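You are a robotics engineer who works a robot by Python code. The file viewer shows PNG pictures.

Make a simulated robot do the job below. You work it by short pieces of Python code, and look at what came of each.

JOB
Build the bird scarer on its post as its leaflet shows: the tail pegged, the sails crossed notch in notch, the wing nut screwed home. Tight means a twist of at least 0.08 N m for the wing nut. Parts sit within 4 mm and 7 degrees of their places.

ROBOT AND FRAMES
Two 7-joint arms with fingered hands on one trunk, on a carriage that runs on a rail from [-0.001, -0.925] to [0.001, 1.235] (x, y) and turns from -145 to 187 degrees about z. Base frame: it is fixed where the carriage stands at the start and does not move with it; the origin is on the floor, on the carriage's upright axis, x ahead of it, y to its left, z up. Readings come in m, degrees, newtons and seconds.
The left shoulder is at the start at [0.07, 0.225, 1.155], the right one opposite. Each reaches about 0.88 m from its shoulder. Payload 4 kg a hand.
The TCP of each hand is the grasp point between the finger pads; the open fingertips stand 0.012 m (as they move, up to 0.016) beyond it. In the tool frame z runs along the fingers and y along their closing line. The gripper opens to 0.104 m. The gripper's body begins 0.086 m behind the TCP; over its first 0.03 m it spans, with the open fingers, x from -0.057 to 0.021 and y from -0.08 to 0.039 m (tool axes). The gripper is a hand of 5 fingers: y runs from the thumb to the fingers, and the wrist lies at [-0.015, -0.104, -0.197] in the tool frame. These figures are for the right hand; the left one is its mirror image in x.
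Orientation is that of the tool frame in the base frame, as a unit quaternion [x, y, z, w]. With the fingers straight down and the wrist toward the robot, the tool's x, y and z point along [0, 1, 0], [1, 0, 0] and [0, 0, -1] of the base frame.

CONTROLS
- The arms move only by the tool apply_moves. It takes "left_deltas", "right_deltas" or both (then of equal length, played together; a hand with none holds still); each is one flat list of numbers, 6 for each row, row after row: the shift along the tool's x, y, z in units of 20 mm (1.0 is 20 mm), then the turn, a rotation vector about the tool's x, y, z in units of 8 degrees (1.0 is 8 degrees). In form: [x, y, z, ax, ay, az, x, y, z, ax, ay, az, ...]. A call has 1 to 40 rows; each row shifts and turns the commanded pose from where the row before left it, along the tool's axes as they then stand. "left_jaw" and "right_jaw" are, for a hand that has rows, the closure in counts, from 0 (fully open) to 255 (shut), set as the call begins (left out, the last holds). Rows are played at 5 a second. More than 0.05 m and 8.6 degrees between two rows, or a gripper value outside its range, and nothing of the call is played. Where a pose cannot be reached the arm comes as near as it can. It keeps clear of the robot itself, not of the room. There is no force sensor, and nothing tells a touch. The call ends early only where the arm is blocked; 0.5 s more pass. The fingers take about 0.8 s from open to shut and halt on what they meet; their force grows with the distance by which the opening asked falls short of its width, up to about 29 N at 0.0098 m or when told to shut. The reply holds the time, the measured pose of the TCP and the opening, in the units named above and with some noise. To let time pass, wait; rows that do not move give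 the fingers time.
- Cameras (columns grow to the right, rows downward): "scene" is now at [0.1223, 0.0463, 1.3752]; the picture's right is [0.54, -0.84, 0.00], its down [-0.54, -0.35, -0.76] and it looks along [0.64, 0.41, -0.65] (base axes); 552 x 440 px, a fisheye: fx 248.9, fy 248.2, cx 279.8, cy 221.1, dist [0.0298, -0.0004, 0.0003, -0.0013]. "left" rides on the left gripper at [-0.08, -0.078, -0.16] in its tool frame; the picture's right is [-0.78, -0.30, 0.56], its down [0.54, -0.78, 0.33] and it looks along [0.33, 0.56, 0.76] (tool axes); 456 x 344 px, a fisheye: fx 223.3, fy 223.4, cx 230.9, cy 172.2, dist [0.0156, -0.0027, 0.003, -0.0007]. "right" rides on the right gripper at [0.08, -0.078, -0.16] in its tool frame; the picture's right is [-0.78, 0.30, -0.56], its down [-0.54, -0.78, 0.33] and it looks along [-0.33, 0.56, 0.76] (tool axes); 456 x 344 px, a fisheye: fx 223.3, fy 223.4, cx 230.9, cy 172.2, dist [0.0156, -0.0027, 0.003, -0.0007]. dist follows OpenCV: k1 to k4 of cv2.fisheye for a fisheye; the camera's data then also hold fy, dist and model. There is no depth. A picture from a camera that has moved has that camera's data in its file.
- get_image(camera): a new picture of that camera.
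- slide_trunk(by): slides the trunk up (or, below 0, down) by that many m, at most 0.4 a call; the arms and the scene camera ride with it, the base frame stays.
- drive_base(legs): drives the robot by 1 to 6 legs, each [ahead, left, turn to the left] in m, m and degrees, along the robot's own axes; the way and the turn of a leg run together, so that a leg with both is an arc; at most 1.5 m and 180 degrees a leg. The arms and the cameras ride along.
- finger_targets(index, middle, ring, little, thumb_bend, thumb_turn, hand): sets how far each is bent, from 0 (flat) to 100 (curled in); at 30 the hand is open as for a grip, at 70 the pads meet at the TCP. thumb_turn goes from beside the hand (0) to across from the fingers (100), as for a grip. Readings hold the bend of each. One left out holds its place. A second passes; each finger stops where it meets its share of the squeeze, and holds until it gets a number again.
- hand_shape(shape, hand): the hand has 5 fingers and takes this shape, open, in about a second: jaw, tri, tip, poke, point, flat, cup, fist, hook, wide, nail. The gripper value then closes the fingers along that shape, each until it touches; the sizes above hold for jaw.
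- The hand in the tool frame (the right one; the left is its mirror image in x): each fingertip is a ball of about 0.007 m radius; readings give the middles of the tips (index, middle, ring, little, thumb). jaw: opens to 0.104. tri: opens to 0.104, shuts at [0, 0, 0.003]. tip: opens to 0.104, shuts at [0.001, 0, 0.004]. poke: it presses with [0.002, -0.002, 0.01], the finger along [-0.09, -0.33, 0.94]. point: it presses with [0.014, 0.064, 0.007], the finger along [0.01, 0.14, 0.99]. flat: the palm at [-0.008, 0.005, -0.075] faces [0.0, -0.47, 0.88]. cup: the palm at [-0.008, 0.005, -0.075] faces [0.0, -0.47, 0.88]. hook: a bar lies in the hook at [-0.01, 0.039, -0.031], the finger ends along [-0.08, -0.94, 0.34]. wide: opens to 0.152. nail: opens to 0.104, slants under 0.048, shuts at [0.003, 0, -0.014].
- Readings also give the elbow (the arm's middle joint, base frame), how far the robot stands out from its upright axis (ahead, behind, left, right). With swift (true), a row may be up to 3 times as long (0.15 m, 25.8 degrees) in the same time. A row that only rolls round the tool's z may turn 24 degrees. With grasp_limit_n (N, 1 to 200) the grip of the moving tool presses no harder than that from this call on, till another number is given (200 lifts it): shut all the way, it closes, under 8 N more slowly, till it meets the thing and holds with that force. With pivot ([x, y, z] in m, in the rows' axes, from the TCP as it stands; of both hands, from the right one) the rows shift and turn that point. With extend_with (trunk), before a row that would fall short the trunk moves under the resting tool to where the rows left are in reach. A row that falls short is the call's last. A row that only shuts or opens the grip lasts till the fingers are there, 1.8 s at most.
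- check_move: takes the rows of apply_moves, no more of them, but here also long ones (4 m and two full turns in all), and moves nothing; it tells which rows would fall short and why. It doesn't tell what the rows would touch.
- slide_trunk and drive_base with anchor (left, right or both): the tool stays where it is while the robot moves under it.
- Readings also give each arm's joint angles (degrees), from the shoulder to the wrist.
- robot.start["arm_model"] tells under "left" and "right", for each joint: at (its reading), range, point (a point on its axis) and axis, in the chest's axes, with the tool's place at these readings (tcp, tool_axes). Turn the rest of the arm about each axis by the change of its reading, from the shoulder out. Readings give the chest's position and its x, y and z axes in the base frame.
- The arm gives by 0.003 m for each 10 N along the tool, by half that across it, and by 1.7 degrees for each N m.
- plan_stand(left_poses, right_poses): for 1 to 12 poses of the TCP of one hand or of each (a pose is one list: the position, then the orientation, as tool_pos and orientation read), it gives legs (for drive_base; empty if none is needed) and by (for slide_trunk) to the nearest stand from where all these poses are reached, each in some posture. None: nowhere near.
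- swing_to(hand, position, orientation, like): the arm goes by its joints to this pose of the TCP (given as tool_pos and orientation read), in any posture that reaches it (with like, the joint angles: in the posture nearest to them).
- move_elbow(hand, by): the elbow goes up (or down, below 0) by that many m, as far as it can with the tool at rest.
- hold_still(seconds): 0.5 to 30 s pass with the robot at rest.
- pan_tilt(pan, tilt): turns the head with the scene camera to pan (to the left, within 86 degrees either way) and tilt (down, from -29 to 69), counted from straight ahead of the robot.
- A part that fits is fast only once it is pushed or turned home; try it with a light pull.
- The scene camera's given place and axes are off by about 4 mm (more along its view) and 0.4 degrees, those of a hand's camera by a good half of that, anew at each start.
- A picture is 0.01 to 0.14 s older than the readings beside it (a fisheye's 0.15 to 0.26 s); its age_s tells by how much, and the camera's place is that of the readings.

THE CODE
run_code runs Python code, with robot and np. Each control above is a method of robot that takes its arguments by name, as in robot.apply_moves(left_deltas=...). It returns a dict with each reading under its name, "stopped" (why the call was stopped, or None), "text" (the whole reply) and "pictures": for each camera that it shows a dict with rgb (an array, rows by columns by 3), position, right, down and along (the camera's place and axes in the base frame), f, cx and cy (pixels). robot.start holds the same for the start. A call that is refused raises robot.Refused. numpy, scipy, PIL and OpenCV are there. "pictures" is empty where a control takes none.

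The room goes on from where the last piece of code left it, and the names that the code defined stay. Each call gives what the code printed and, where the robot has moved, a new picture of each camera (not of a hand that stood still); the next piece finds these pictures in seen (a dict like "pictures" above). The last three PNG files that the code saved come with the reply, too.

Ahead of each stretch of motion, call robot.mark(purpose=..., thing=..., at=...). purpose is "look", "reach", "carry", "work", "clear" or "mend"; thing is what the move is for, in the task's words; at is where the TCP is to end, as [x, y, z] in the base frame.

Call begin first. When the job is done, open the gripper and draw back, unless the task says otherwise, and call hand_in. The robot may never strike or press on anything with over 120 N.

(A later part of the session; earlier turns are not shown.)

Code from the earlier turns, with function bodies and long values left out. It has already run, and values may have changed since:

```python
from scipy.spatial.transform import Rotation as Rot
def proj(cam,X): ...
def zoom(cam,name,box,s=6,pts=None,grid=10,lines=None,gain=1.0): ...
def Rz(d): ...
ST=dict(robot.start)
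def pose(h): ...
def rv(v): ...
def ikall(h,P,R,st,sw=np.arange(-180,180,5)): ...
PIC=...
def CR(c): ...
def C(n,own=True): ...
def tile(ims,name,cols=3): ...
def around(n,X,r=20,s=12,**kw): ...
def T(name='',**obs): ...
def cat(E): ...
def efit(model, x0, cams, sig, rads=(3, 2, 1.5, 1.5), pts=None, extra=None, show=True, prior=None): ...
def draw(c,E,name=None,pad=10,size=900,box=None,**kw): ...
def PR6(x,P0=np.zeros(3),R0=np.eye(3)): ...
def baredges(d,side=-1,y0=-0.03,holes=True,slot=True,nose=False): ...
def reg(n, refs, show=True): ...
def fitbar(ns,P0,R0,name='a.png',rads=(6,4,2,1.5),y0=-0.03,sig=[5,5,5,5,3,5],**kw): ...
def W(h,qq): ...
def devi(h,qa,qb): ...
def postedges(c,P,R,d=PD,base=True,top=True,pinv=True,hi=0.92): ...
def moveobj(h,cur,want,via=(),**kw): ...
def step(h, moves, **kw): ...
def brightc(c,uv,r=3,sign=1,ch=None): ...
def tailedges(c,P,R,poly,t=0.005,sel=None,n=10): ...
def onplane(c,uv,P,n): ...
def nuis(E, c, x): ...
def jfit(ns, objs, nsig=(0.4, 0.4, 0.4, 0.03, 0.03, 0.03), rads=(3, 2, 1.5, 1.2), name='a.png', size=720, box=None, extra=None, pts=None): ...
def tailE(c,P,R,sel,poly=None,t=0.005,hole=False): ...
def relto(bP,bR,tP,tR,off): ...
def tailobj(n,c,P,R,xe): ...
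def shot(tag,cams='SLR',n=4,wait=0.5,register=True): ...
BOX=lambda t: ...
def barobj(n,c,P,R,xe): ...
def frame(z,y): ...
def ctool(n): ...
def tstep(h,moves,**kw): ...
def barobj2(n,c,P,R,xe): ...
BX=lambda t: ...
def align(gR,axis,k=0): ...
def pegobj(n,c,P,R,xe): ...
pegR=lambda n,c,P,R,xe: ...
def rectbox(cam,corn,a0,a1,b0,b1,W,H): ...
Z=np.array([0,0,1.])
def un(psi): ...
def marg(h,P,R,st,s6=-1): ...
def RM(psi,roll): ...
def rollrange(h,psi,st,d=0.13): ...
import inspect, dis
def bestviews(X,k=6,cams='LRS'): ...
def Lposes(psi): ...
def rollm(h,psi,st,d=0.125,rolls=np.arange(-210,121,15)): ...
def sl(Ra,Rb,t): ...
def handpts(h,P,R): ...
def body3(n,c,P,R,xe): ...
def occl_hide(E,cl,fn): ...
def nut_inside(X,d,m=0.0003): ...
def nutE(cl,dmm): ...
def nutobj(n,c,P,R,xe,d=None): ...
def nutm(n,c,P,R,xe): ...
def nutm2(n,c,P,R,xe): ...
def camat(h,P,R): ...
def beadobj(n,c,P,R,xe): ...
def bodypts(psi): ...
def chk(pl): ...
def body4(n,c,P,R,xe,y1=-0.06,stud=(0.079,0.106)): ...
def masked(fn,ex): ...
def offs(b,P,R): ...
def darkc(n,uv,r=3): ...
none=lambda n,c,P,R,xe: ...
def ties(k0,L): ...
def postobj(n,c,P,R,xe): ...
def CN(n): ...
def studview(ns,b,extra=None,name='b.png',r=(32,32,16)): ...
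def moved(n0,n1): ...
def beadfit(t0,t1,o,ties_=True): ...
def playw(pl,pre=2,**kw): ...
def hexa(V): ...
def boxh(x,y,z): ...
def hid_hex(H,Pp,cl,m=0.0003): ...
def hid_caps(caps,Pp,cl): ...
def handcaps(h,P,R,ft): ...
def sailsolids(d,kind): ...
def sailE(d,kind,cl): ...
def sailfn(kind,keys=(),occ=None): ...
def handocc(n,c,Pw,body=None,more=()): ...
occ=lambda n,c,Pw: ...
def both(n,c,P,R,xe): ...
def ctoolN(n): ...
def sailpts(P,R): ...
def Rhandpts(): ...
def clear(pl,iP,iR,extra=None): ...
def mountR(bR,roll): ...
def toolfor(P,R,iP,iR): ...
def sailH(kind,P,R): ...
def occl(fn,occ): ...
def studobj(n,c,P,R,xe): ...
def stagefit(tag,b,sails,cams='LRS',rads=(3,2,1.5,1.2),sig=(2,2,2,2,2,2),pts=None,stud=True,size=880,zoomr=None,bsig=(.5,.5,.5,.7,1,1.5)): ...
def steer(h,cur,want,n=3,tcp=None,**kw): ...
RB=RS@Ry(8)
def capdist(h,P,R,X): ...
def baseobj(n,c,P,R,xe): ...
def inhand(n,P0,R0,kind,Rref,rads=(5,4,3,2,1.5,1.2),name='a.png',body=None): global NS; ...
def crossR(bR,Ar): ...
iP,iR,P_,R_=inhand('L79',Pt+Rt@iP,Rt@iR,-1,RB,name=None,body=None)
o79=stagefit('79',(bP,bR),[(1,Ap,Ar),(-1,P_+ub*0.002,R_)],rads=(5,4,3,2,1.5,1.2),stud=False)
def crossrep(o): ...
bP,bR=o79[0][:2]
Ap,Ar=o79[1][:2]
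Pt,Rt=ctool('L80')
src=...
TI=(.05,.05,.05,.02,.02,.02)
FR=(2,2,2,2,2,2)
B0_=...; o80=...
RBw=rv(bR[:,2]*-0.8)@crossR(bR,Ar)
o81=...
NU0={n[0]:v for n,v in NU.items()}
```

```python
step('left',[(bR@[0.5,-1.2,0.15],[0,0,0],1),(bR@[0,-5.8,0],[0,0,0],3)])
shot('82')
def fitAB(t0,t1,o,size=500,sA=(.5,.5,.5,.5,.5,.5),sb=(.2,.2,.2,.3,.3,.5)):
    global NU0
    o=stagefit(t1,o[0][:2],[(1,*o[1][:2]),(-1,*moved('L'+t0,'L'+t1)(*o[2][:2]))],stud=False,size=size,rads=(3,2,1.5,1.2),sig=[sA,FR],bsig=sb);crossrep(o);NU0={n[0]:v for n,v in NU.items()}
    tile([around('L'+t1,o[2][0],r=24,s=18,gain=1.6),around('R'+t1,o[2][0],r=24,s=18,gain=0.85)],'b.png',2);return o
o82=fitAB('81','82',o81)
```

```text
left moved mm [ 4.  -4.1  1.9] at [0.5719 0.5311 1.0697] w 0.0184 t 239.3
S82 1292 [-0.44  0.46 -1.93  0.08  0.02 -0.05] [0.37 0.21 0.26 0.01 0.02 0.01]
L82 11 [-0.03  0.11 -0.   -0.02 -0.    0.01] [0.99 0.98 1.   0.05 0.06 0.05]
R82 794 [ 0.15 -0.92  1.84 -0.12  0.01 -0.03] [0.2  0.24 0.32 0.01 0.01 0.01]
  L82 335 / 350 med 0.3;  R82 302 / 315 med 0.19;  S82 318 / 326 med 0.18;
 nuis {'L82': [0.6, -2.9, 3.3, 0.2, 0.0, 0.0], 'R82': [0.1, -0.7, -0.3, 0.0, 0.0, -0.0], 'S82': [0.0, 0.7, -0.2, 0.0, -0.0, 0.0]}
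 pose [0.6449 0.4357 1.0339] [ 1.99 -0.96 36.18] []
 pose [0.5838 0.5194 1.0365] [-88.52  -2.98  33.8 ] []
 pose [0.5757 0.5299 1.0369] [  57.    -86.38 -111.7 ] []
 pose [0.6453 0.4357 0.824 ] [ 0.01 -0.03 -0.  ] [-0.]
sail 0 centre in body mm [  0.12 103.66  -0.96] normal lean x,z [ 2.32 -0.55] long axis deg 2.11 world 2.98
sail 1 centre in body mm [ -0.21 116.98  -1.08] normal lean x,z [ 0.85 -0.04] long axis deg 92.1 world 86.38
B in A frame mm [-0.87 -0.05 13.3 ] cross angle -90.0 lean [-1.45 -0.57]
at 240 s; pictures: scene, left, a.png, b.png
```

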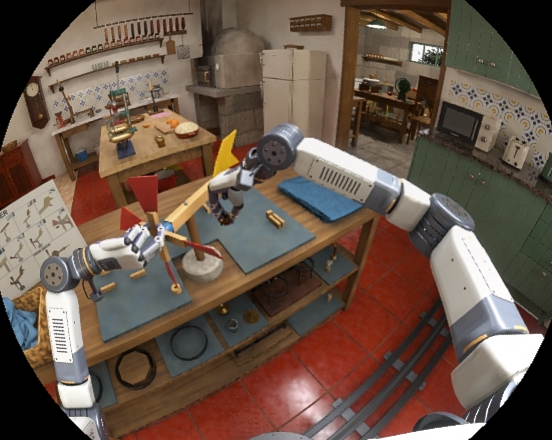

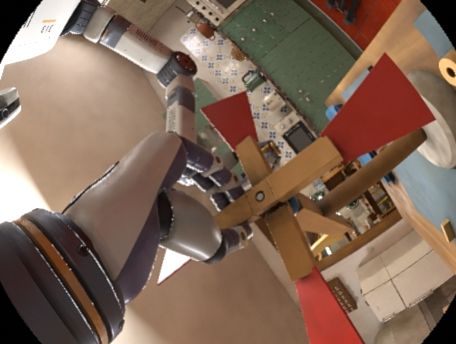

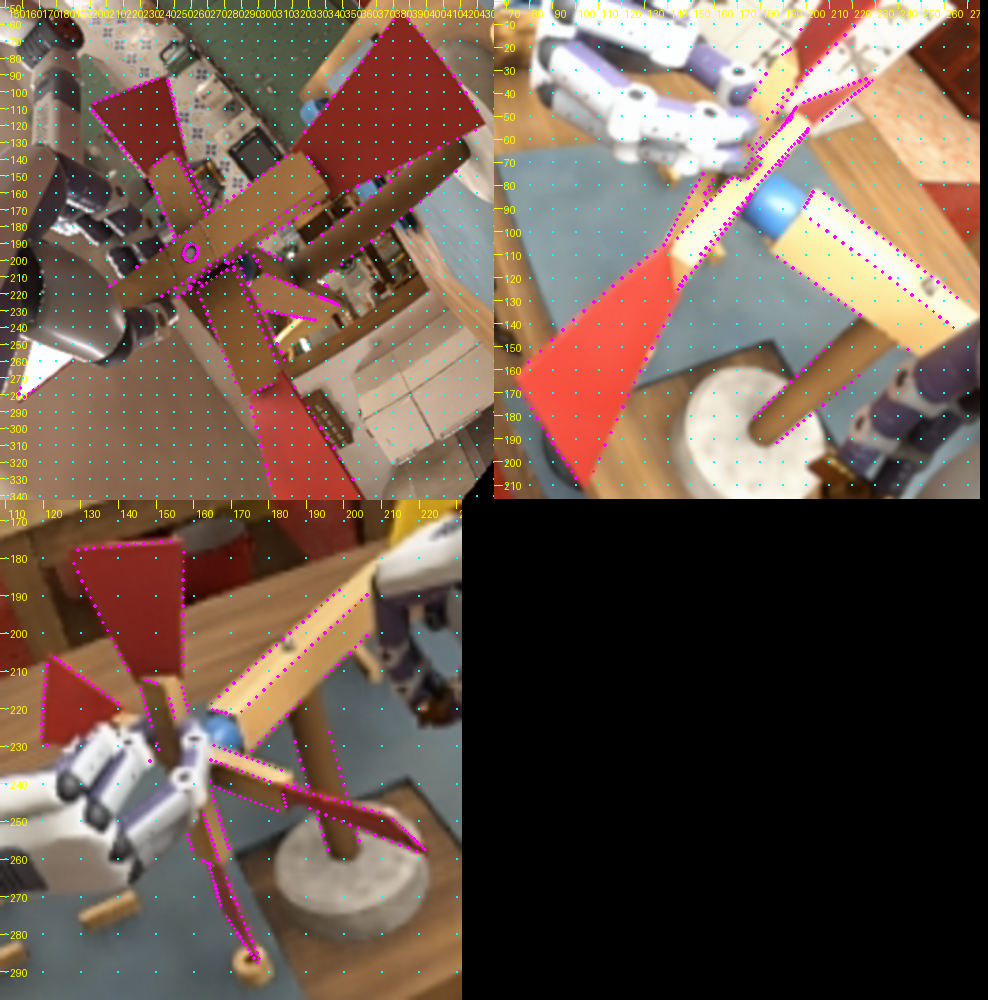

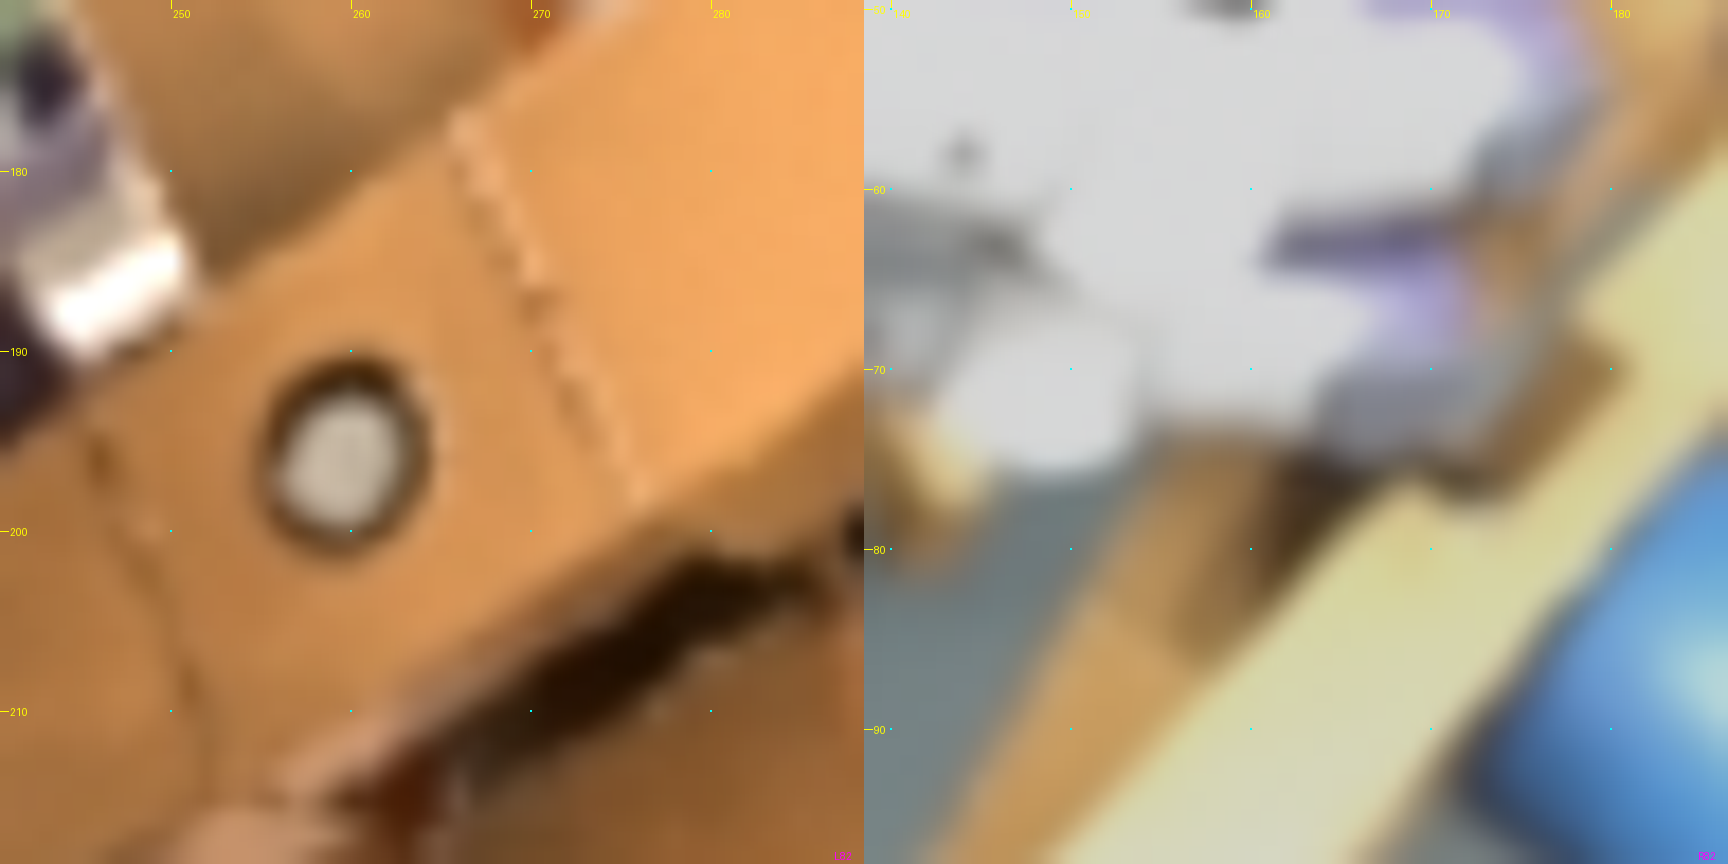

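```python
step('left',[(bR@[0.7,-0.8,0],[0,0,0],1),(bR@[0,-4.4,0],[0,0,0],3)])
shot('83')
o83=fitAB('82','83',o82)
```

```text
left moved mm [ 2.8 -4.3 -2.3] at [0.5745 0.5268 1.0675] w 0.0184 t 240.8
S83 1332 [-0.71  0.66 -1.88  0.08  0.03 -0.05] [0.35 0.2  0.24 0.01 0.02 0.01]
L83 8 [-0.01  0.13 -0.01 -0.02 -0.    0.02] [0.98 0.97 0.99 0.05 0.06 0.05]
R83 743 [ 0.31 -0.68  1.67 -0.12 -0.01 -0.02] [0.21 0.25 0.35 0.01 0.01 0.01]
  L83 321 / 336 med 0.29;  R83 274 / 288 med 0.2;  S83 315 / 322 med 0.17;
 nuis {'L83': [-1.4, -3.5, 3.5, 0.4, 0.1, 0.4], 'R83': [0.2, -0.6, -0.3, -0.0, 0.0, -0.0], 'S83': [0.0, 0.7, -0.2, 0.0, -0.0, 0.0]}
 pose [0.6449 0.4357 1.0339] [ 2.11 -0.89 36.31] []
 pose [0.5837 0.5195 1.0361] [-88.57  -2.99  33.74] []
 pose [0.5802 0.5263 1.0361] [  59.12  -86.4  -113.84] []
 pose [0.6458 0.4357 0.824 ] [ 0.01 -0.01 -0.  ] [0.]
sail 0 centre in body mm [  0.29 103.78  -1.63] normal lean x,z [ 2.51 -0.72] long axis deg 2.2 world 2.99
sail 1 centre in body mm [  1.52 111.42  -1.86] normal lean x,z [ 1.01 -0.28] long axis deg 92.23 world 86.4
B in A frame mm [0.89 0.16 7.69] cross angle -90.05 lean [-1.48 -0.5 ]
at 241 s; pictures: scene, left, a.png, b.png
```

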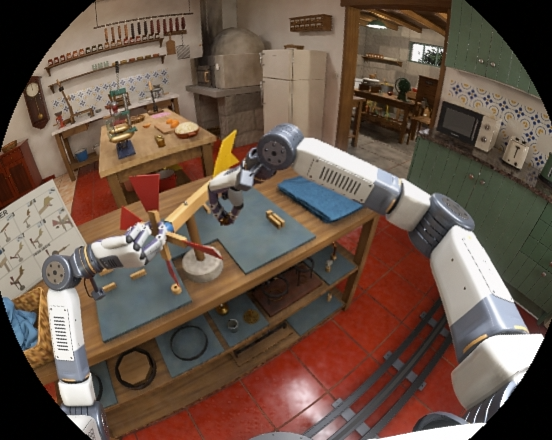

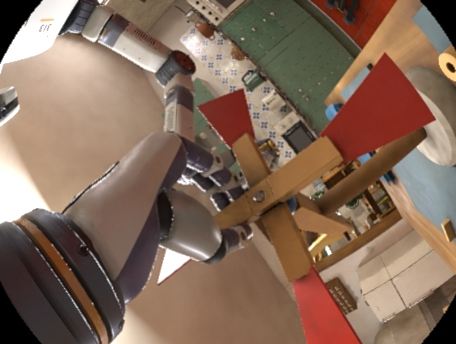

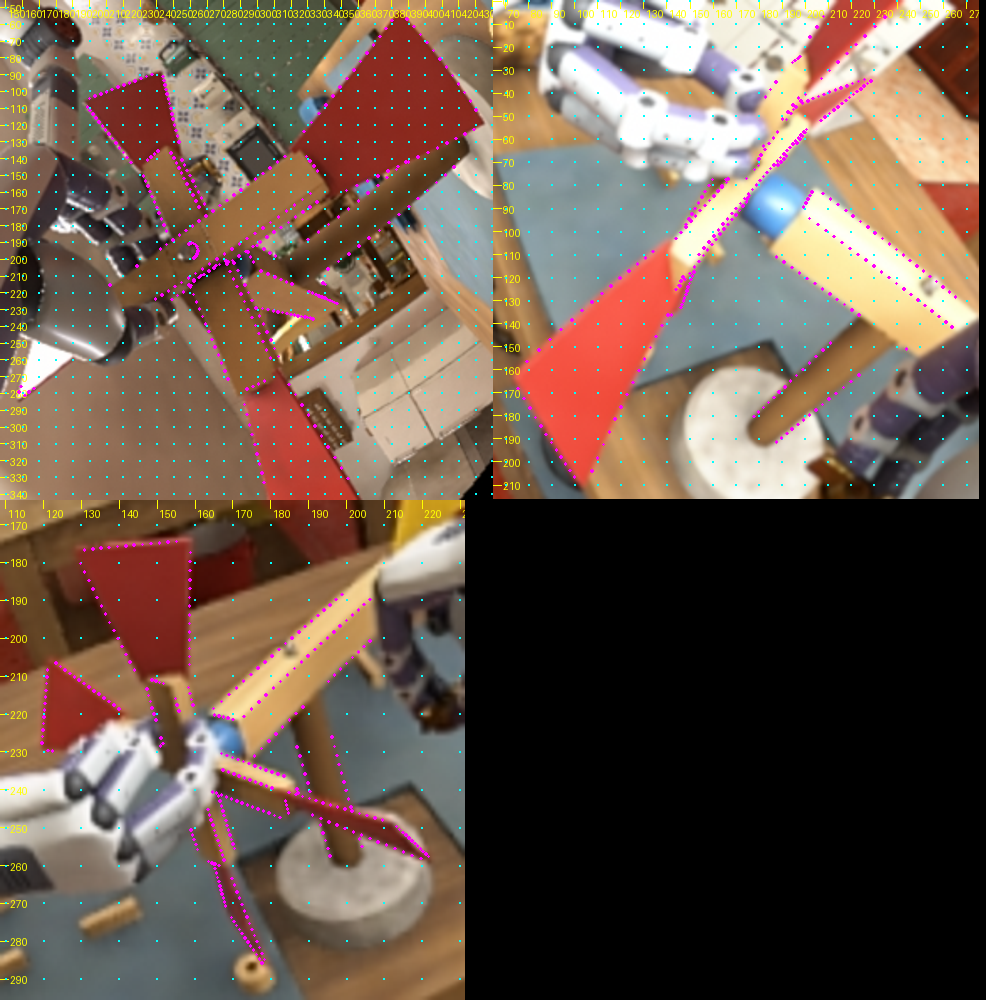

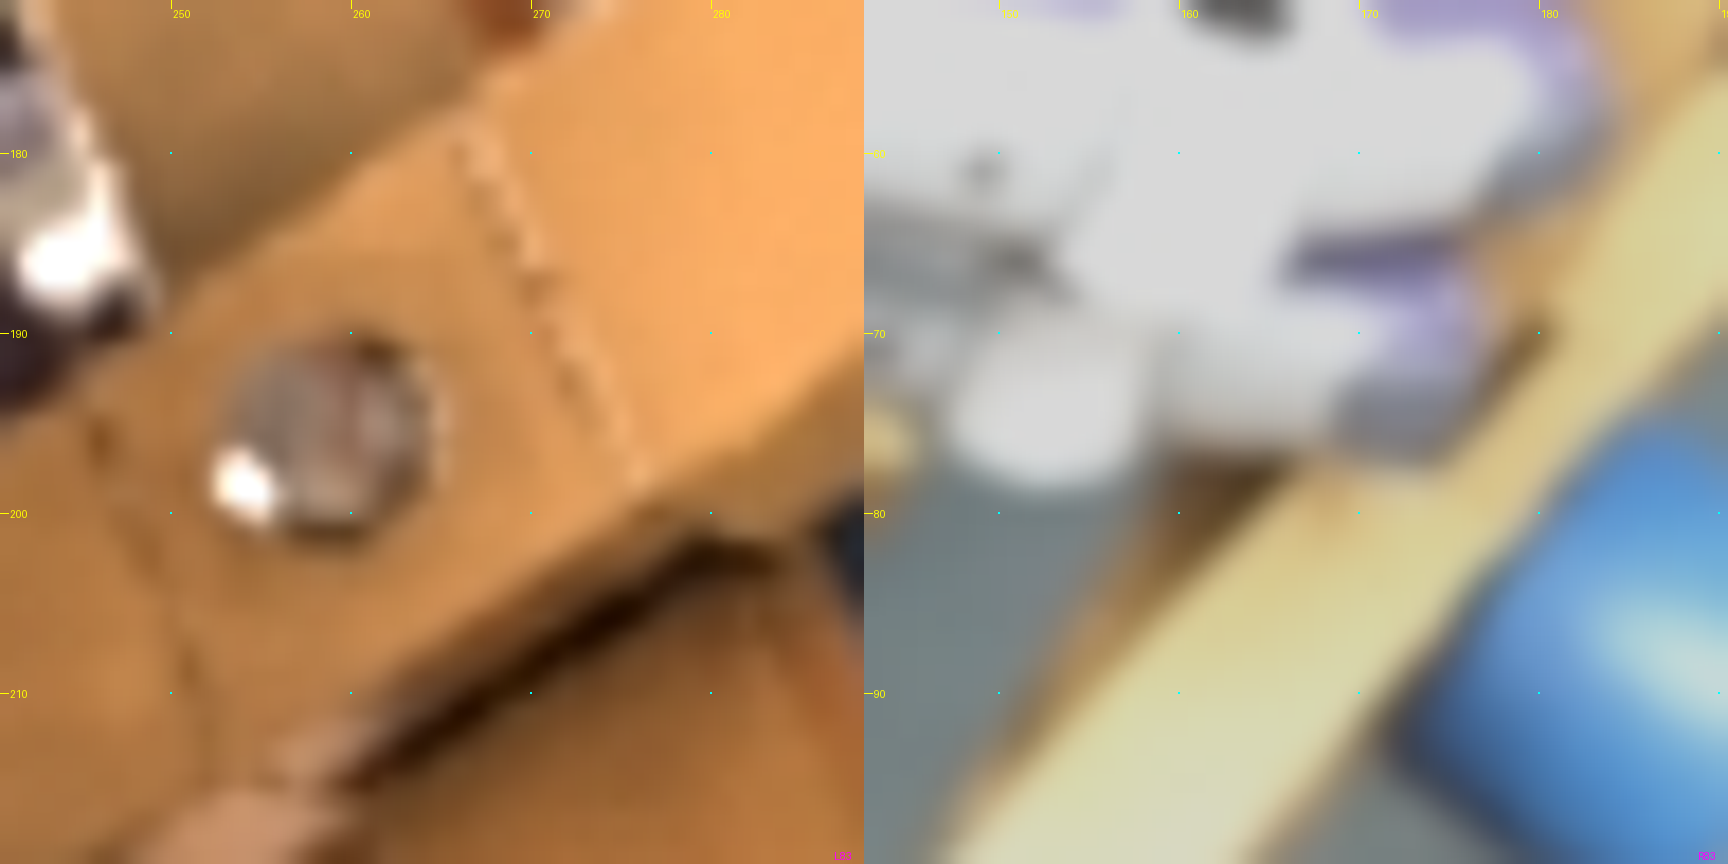

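```python
bP,bR=o82[0][:2];ub=bR[:,1]
cur=o83[2];Pw=cur[0]+bR@np.array([-0.7,-8.0,0.4])*1e-3
robot.mark(purpose="work",thing="second sail: press it home, notch in notch",at=[float(x) for x in pose('left')[0]-ub*0.008])
steer('left',cur,(Pw,rv(ub*2.5)@cur[1]),5)
shot('84')
o_=list(o83);o_[1]=(o83[1][0],rv(ub*2)@o83[1][1])
o84=fitAB('83','84',o_,size=880,sA=(1,1,1,2,2,2),sb=(.5,.5,.5,.5,.5,1))
```

```text
shift [ 5.3 -6.1  0.3] turn [-1.5  2.   0.1]
left moved mm [ 7.1 -7.   0.8] at [0.5816 0.52   1.0684] w 0.0184 t 242.6
S84 1366 [-0.11  0.35 -1.88  0.08  0.02 -0.06] [0.31 0.19 0.24 0.01 0.02 0.01]
L84 17 [ 0.1  -0.03  0.1  -0.02 -0.    0.01] [0.99 0.97 1.   0.05 0.06 0.05]
R84 788 [ 0.43 -0.85  1.51 -0.13 -0.   -0.02] [0.17 0.2  0.33 0.01 0.01 0.01]
  L84 306 / 322 med 0.3;  R84 240 / 262 med 0.19;  S84 301 / 310 med 0.17;
 nuis {'L84': [-0.6, -2.8, 3.9, 0.2, 0.1, 0.2], 'R84': [0.2, -0.4, -0.1, 0.0, 0.0, 0.0], 'S84': [0.0, 0.4, -0.1, 0.0, -0.0, 0.0]}
 pose [0.6451 0.4355 1.0337] [ 2.09 -1.   36.1 ] []
 pose [0.5837 0.5192 1.0362] [-88.85  -0.92  35.08] []
 pose [0.5844 0.5192 1.0358] [ 19.68 -87.52 -73.87] []
 pose [0.6459 0.4356 0.824 ] [ 0.03 -0.02 -0.  ] [0.]
sail 0 centre in body mm [ -0.32 103.86  -1.24] normal lean x,z [ 1.03 -0.96] long axis deg -0.04 world 0.92
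sail 1 centre in body mm [  0.29 103.43  -1.65] normal lean x,z [0.32 0.23] long axis deg 89.85 world 87.52
B in A frame mm [ 0.62  0.41 -0.41] cross angle -89.88 lean [-0.71 -1.19]
at 243 s; pictures: scene, left, a.png, b.png
```

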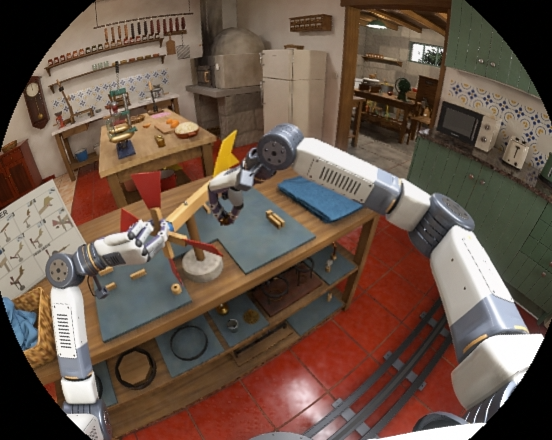

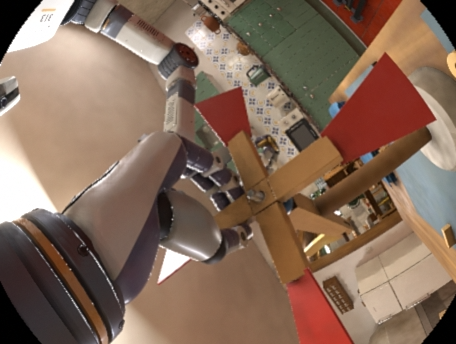

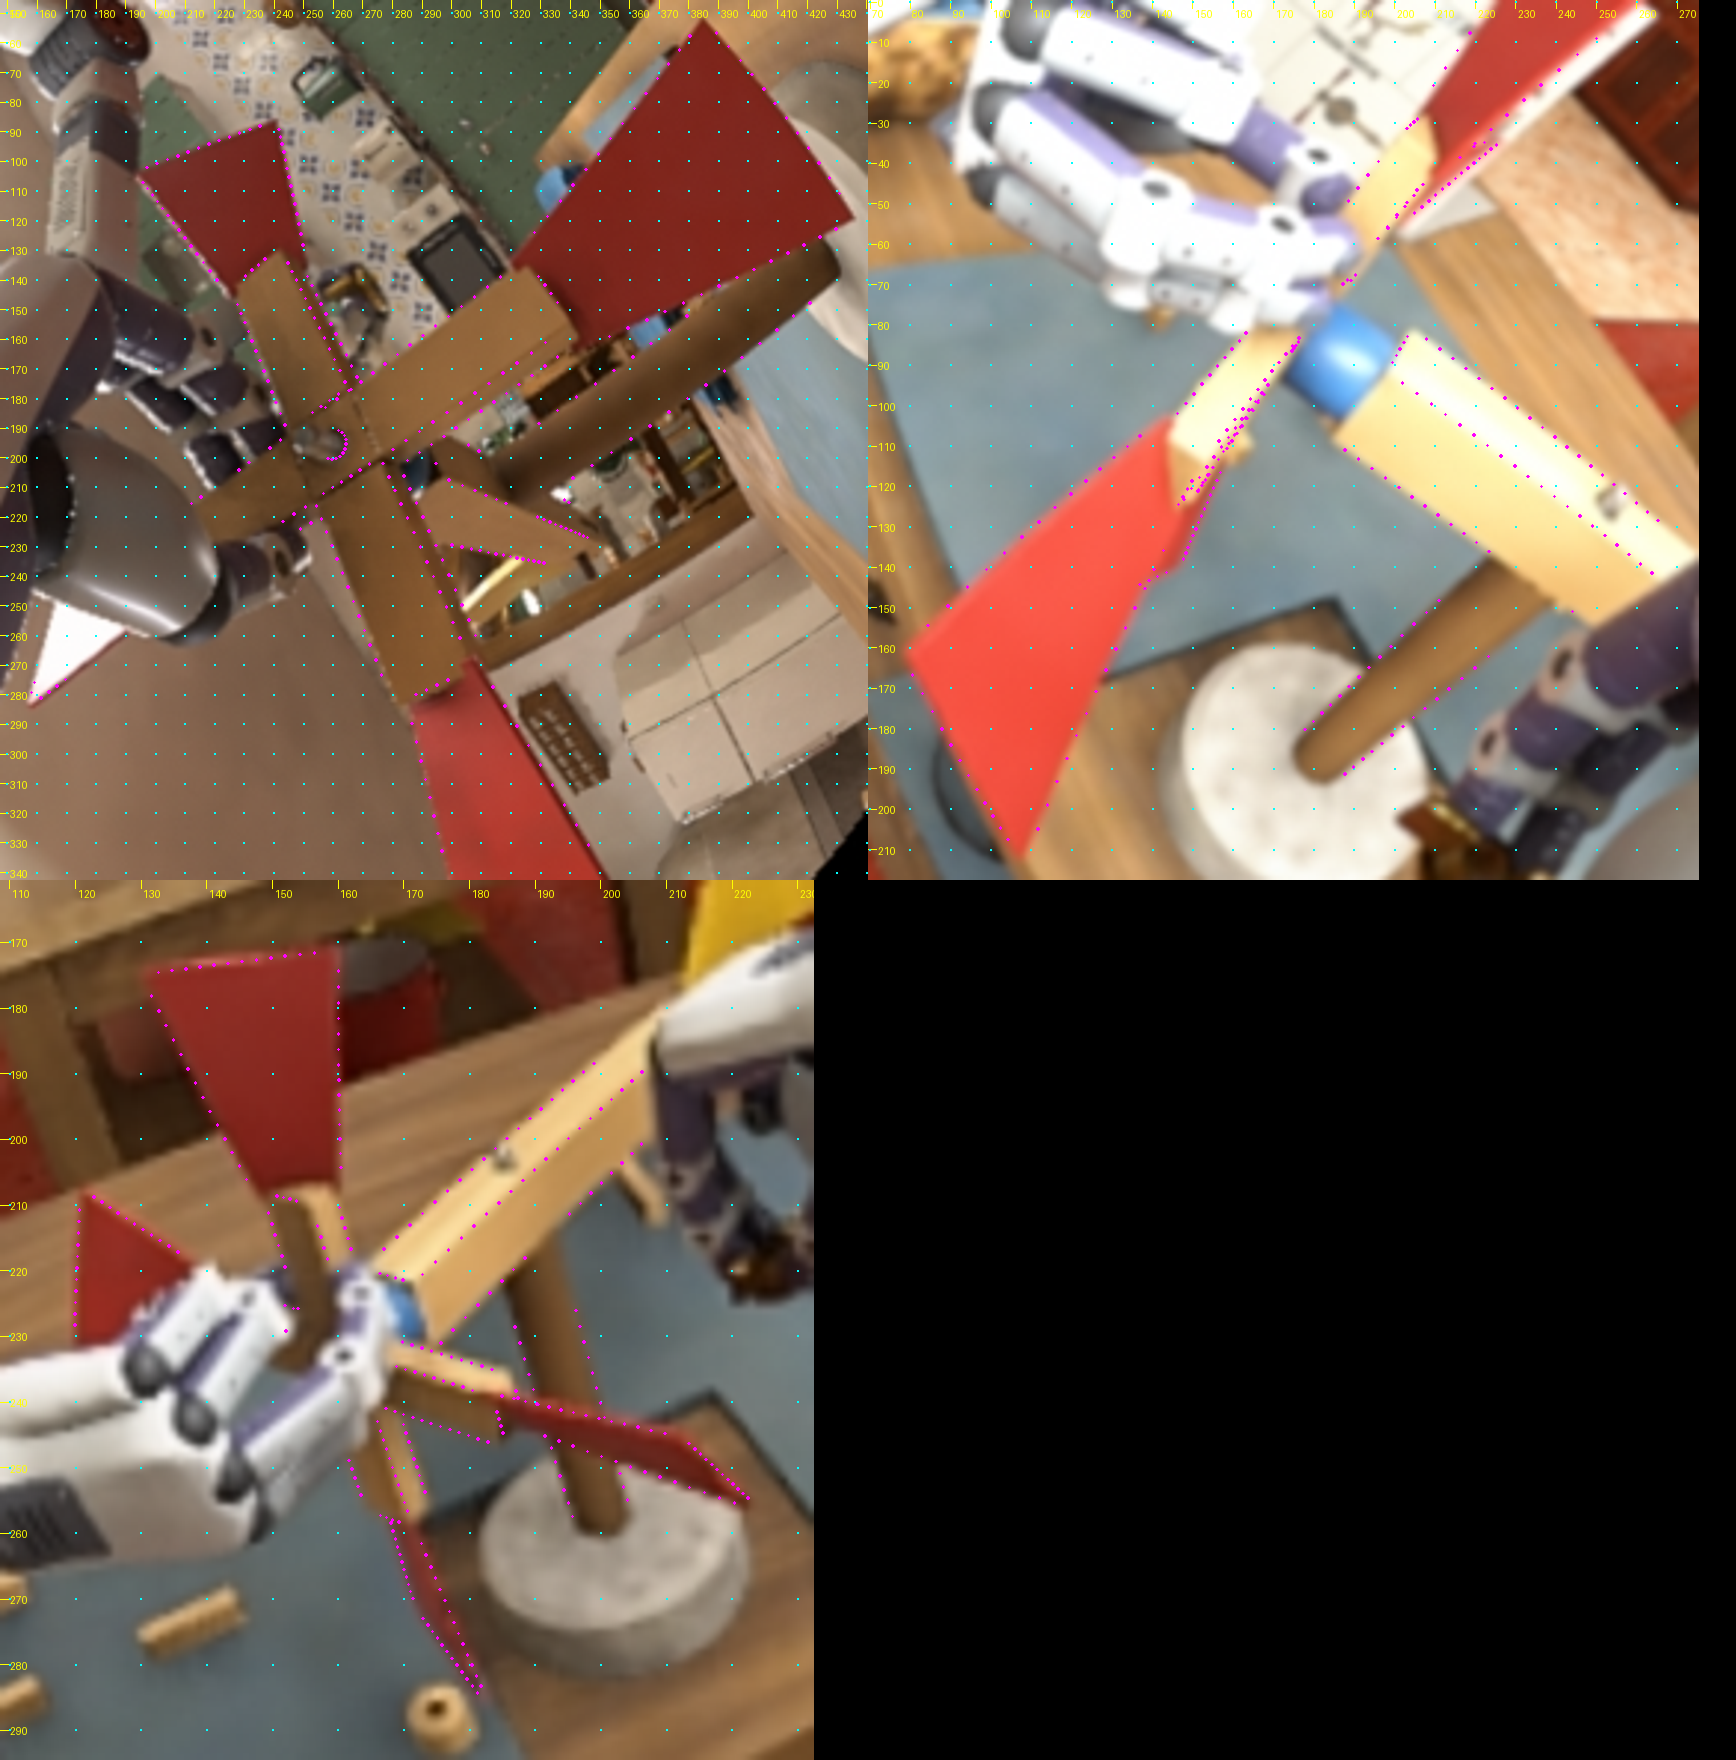

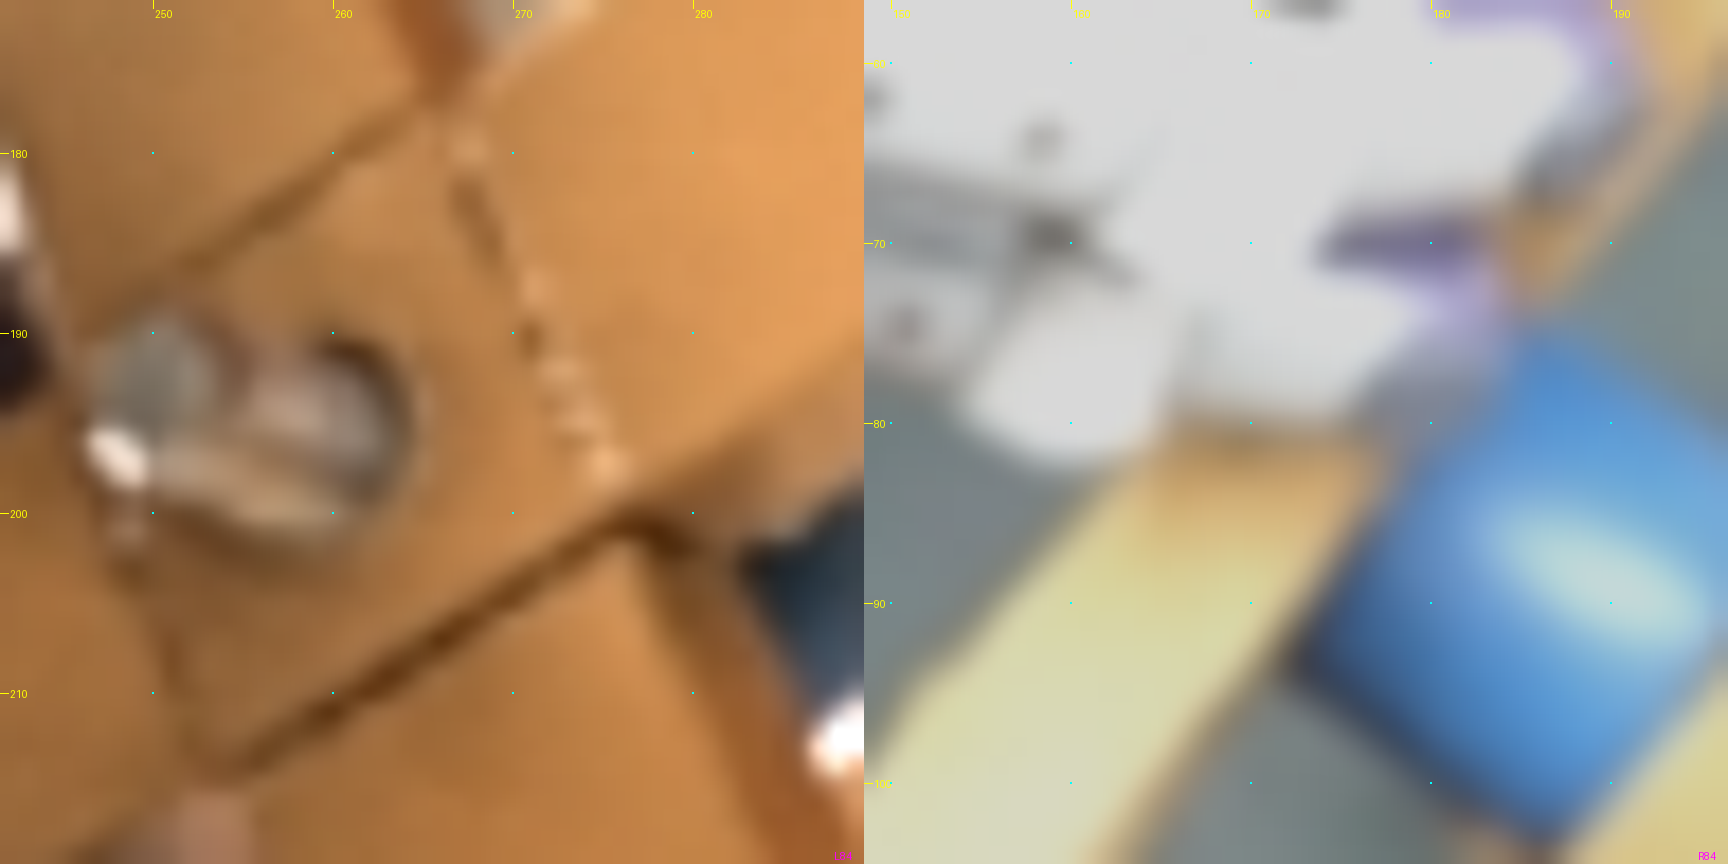

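```python
bP,bR=o84[0][:2];ub=bR[:,1];Ap,Ar=o84[1][:2];Bp,Br=o84[2][:2]
u,n=un(36.2);tipP=bP+bR@[0,.1225,0]
Pl,Rl=pose('left');print(Pl,bR.T@(Pl-bP)*1000)
PLw=bP+u*0.155+n*0.13+Z*0.06
rolls=np.arange(-210,46,15);res=[]
for y in (0.9,0.95,1.0,1.05,1.1,1.15):
    for hd in (-38,-33,-28,-23,-18):
        for zc in (1.157,):
            o=rollm('right',36.2,(y,hd,zc),rolls=rolls);m=o[:,0]
            sc=[(m[i:i+13].min() if abs(np.diff(o[i:i+13,1])).max()<90 else -1) for i in range(len(m)-12)]
            i=int(np.argmax(sc));res.append((round(sc[i]),y,hd,int(rolls[i]),round(marg('left',PLw,Rl,(y,hd,zc))),round(marg('left',bP+u*0.11+n*0.13+Z*0.045,Rl,(y,hd,zc))),np.round(m).astype(int).tolist()))
for r in sorted(res,key=lambda a:-min(a[0],a[4]))[:14]: print(r)
```

```text
[0.5815 0.52   1.0684] [ -1.0327 106.9432  30.8634]
(35, 1.0, -28, -180, 34, 27, [23, 28, 35, 38, 45, 46, 43, 42, 42, 44, 47, 51, 49, 44, 38, 31, 27, 20])
(37, 1.05, -33, -180, 34, 28, [26, 33, 37, 44, 49, 53, 52, 51, 51, 53, 56, 53, 48, 43, 37, 31, 26, 22])
(33, 1.1, -38, -180, 34, 26, [24, 29, 34, 39, 44, 47, 50, 52, 53, 52, 50, 47, 43, 38, 33, 28, 23, 18])
(33, 1.0, -33, -180, 32, 31, [22, 29, 33, 40, 45, 49, 48, 47, 47, 49, 52, 49, 45, 39, 34, 28, 23, 17])
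(32, 1.05, -38, -180, 33, 33, [22, 27, 32, 36, 41, 45, 48, 50, 51, 50, 48, 45, 41, 37, 32, 26, 21, 16])
(36, 1.05, -28, -180, 32, 25, [27, 31, 36, 44, 49, 49, 47, 46, 47, 48, 51, 55, 53, 48, 41, 35, 30, 25])
(40, 1.1, -33, -180, 32, 22, [31, 36, 42, 47, 52, 55, 58, 57, 57, 59, 58, 55, 51, 45, 40, 34, 29, 24])
(31, 0.95, -23, -165, 31, 25, [20, 26, 28, 36, 38, 39, 36, 35, 35, 37, 40, 44, 48, 44, 37, 31, 26, 20])
(34, 1.15, -38, -180, 31, -1, [26, 31, 36, 41, 45, 49, 52, 53, 54, 53, 51, 48, 44, 39, 34, 28, 22, 14])
(30, 0.95, -28, -180, 32, 29, [21, 27, 30, 37, 41, 44, 41, 39, 39, 41, 44, 48, 45, 39, 35, 28, 23, 17])
(36, 1.0, -23, -165, 30, 26, [22, 26, 33, 36, 44, 41, 39, 37, 38, 39, 42, 46, 51, 48, 40, 36, 29, 25])
(29, 0.9, -23, -180, 30, 26, [20, 22, 29, 31, 36, 38, 35, 33, 33, 35, 38, 43, 44, 39, 33, 26, 22, 15])
(29, 0.95, -33, -180, 30, 32, [18, 24, 29, 35, 39, 44, 46, 44, 44, 46, 48, 45, 41, 35, 30, 24, 19, 13])
(28, 0.9, -28, -180, 30, 29, [16, 23, 28, 33, 38, 41, 39, 38, 38, 39, 43, 44, 41, 35, 31, 24, 18, 13])
at 243 s; pictures: none, as the robot has not moved
```

```python
tile([zoom(C('S50'),None,(25,195,135,295),8),zoom(C('S57'),None,(0,270,90,380),8),zoom(C('R57'),None,(45,0,155,50),8),zoom(C('R50'),None,(30,0,140,50),8)],'a.png',2)
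```

```text
at 243 s; pictures: a.png
```

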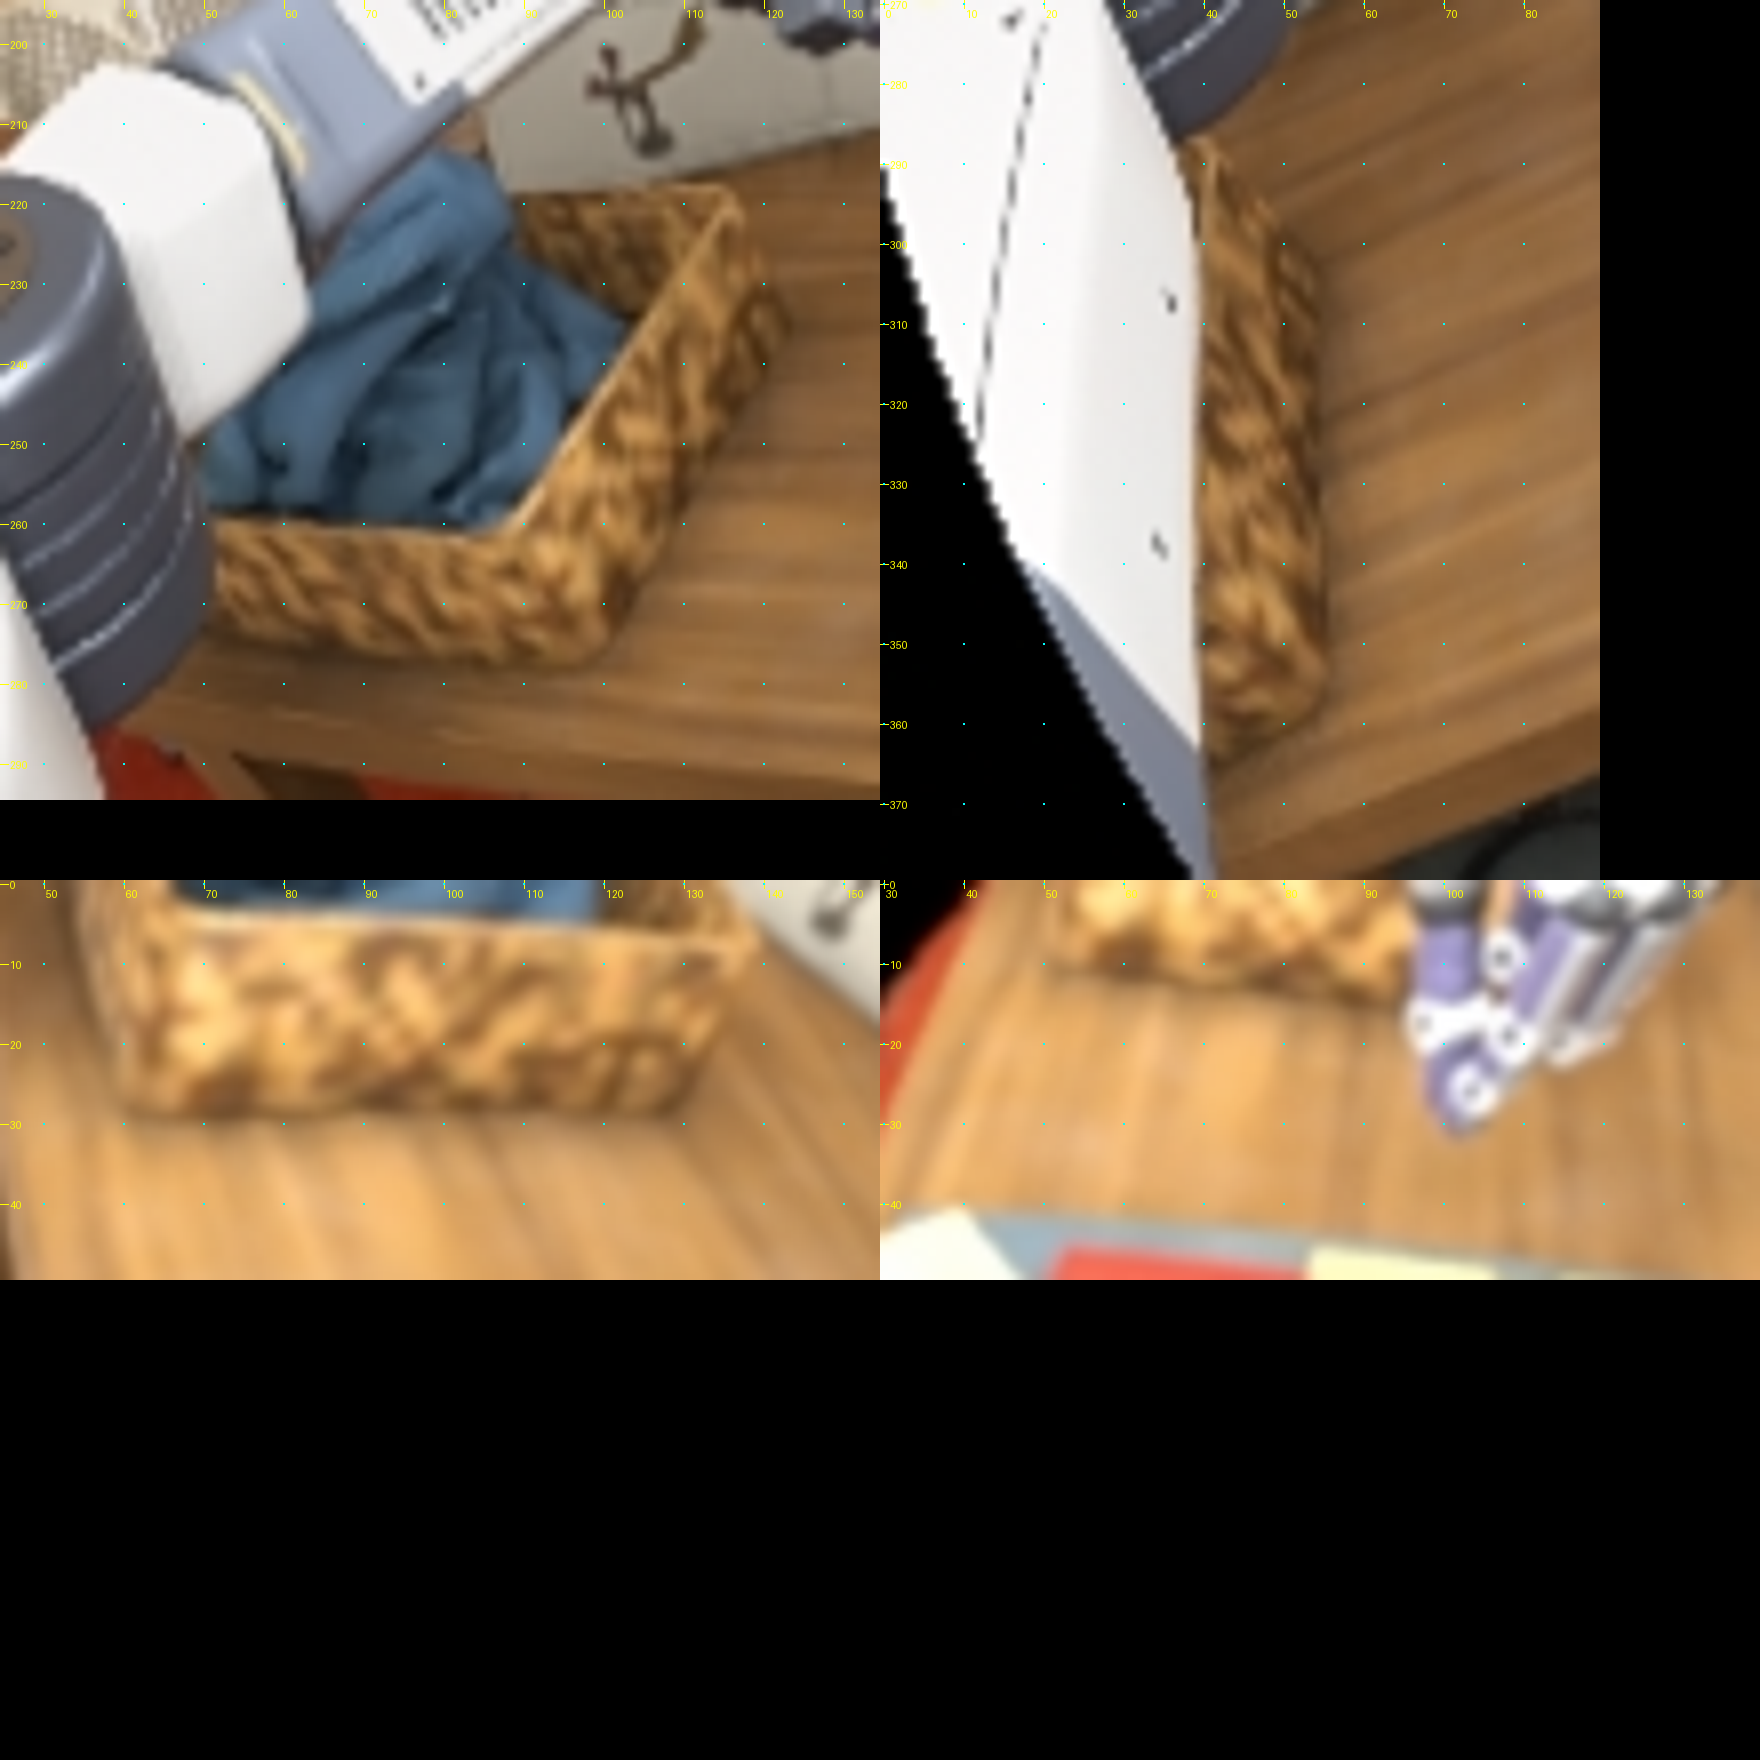

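```python
T('rim near',S50=(87,261.5),R57=(66,4));T('rim far',S50=(115,218.5),R57=(137,7),S57=(40,287))
print('cloth top (S49,S50 ray at y=1.12)',onplane(C('S50'),(80,213),np.array([0,1.12,0]),np.array([0,1.,0])))
SR_=(1.02,-28.3,1.157)
def armclear(h,P,R,st,sw):
    o=[a for a in ikall(h,P,R,st,np.array([sw])) if a[2][1]<90 and a[2][5]<0]
    if not o: return None
    m,_,q,el=o[0];Wr=P+R@[0.015*(1 if h=='left' else -1),-0.104,-0.197];X=el+np.linspace(0,1,30)[:,None]*(Wr-el)
    lo,hi=np.array([0.55,0.93,0.8]),np.array([0.82,1.3,0.97]);d=np.linalg.norm(np.maximum(np.maximum(lo-X,X-hi),0),axis=1).min()
    return round(m),np.round(el,2).tolist(),round(d,3)
for dz,rot in ((0.07,0),(0.10,0),(0.10,-15)):
    PLw=bP+u*0.165+n*0.17+Z*dz;RLw=Rz(rot)@Rl
    c=camat('left',PLw,RLw);d=c['position']-tipP;print(np.round(PLw,3),'uv',proj(c,[tipP,tipP+u*0.03]).round().tolist(),'cam unz',np.round([d@u,d@n,d[2]],3))
    for y in (0.62,0.82,1.02): print('  ',y,[armclear('left',PLw,RLw,(y,-28.3,1.157),sw) for sw in (10,35,60)])
print(ST['left_elbow'],ST['left_joint angles'])
```

```text
rim near [0.5623 0.9633 0.8959] [[0.1, 0.2], [0.1, -0.1]]
rim far [0.7711 0.9583 0.9009] [[0.2, 0.4], [0.4, -0.4], [0.1, 0.2]]
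cloth top (S49,S50 ray at y=1.12) [0.7715 1.12   0.9336]
[0.685 0.669 1.104] uv [[251.0, 88.0], [239.0, 76.0]] cam unz [ 0.195  0.254 -0.024]
   0.62 [(22, [0.4, 0.87, 0.92], np.float64(0.069)), (20, [0.38, 0.96, 0.96], np.float64(0.068)), (6, [0.38, 1.02, 1.02], np.float64(0.101))]
   0.82 [(29, [0.41, 0.98, 0.92], np.float64(0.043)), (25, [0.43, 1.06, 0.96], np.float64(0.053)), (11, [0.45, 1.12, 1.02], np.float64(0.087))]
   1.02 [(22, [0.43, 1.06, 0.97], np.float64(0.063)), (20, [0.46, 1.12, 1.0], np.float64(0.067)), (8, [0.49, 1.16, 1.05], np.float64(0.094))]
[0.685 0.669 1.134] uv [[268.0, 75.0], [256.0, 61.0]] cam unz [0.195 0.254 0.006]
   0.62 [(23, [0.41, 0.88, 0.93], np.float64(0.078)), (23, [0.39, 0.96, 0.97], np.float64(0.084)), (9, [0.38, 1.02, 1.04], np.float64(0.121))]
   0.82 [(33, [0.43, 0.97, 0.93], np.float64(0.055)), (29, [0.44, 1.06, 0.97], np.float64(0.065)), (15, [0.46, 1.12, 1.04], np.float64(0.102))]
   1.02 [(25, [0.43, 1.06, 0.98], np.float64(0.077)), (24, [0.47, 1.12, 1.01], np.float64(0.079)), (13, [0.49, 1.16, 1.06], np.float64(0.108))]
[0.685 0.669 1.134] uv [[287.0, 98.0], [275.0, 83.0]] cam unz [0.168 0.29  0.006]
   0.62 [(9, [0.44, 0.87, 0.97], np.float64(0.08)), (17, [0.43, 0.94, 1.0], np.float64(0.081)), (5, [0.42, 0.99, 1.06], np.float64(0.118))]
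   0.82 [(24, [0.45, 0.97, 0.97], np.float64(0.053)), (17, [0.47, 1.04, 1.0], np.float64(0.067)), (5, [0.48, 1.09, 1.06], np.float64(0.106))]
   1.02 [(11, [0.46, 1.05, 1.04], np.float64(0.096)), (7, [0.48, 1.09, 1.06], np.float64(0.104)), None]
[0.337, 0.8605, 0.8692] [17.1, 25.8, 9.4, 113.2, 101.3, -67.5, -138.1]
at 243 s; pictures: none, as the robot has not moved
```

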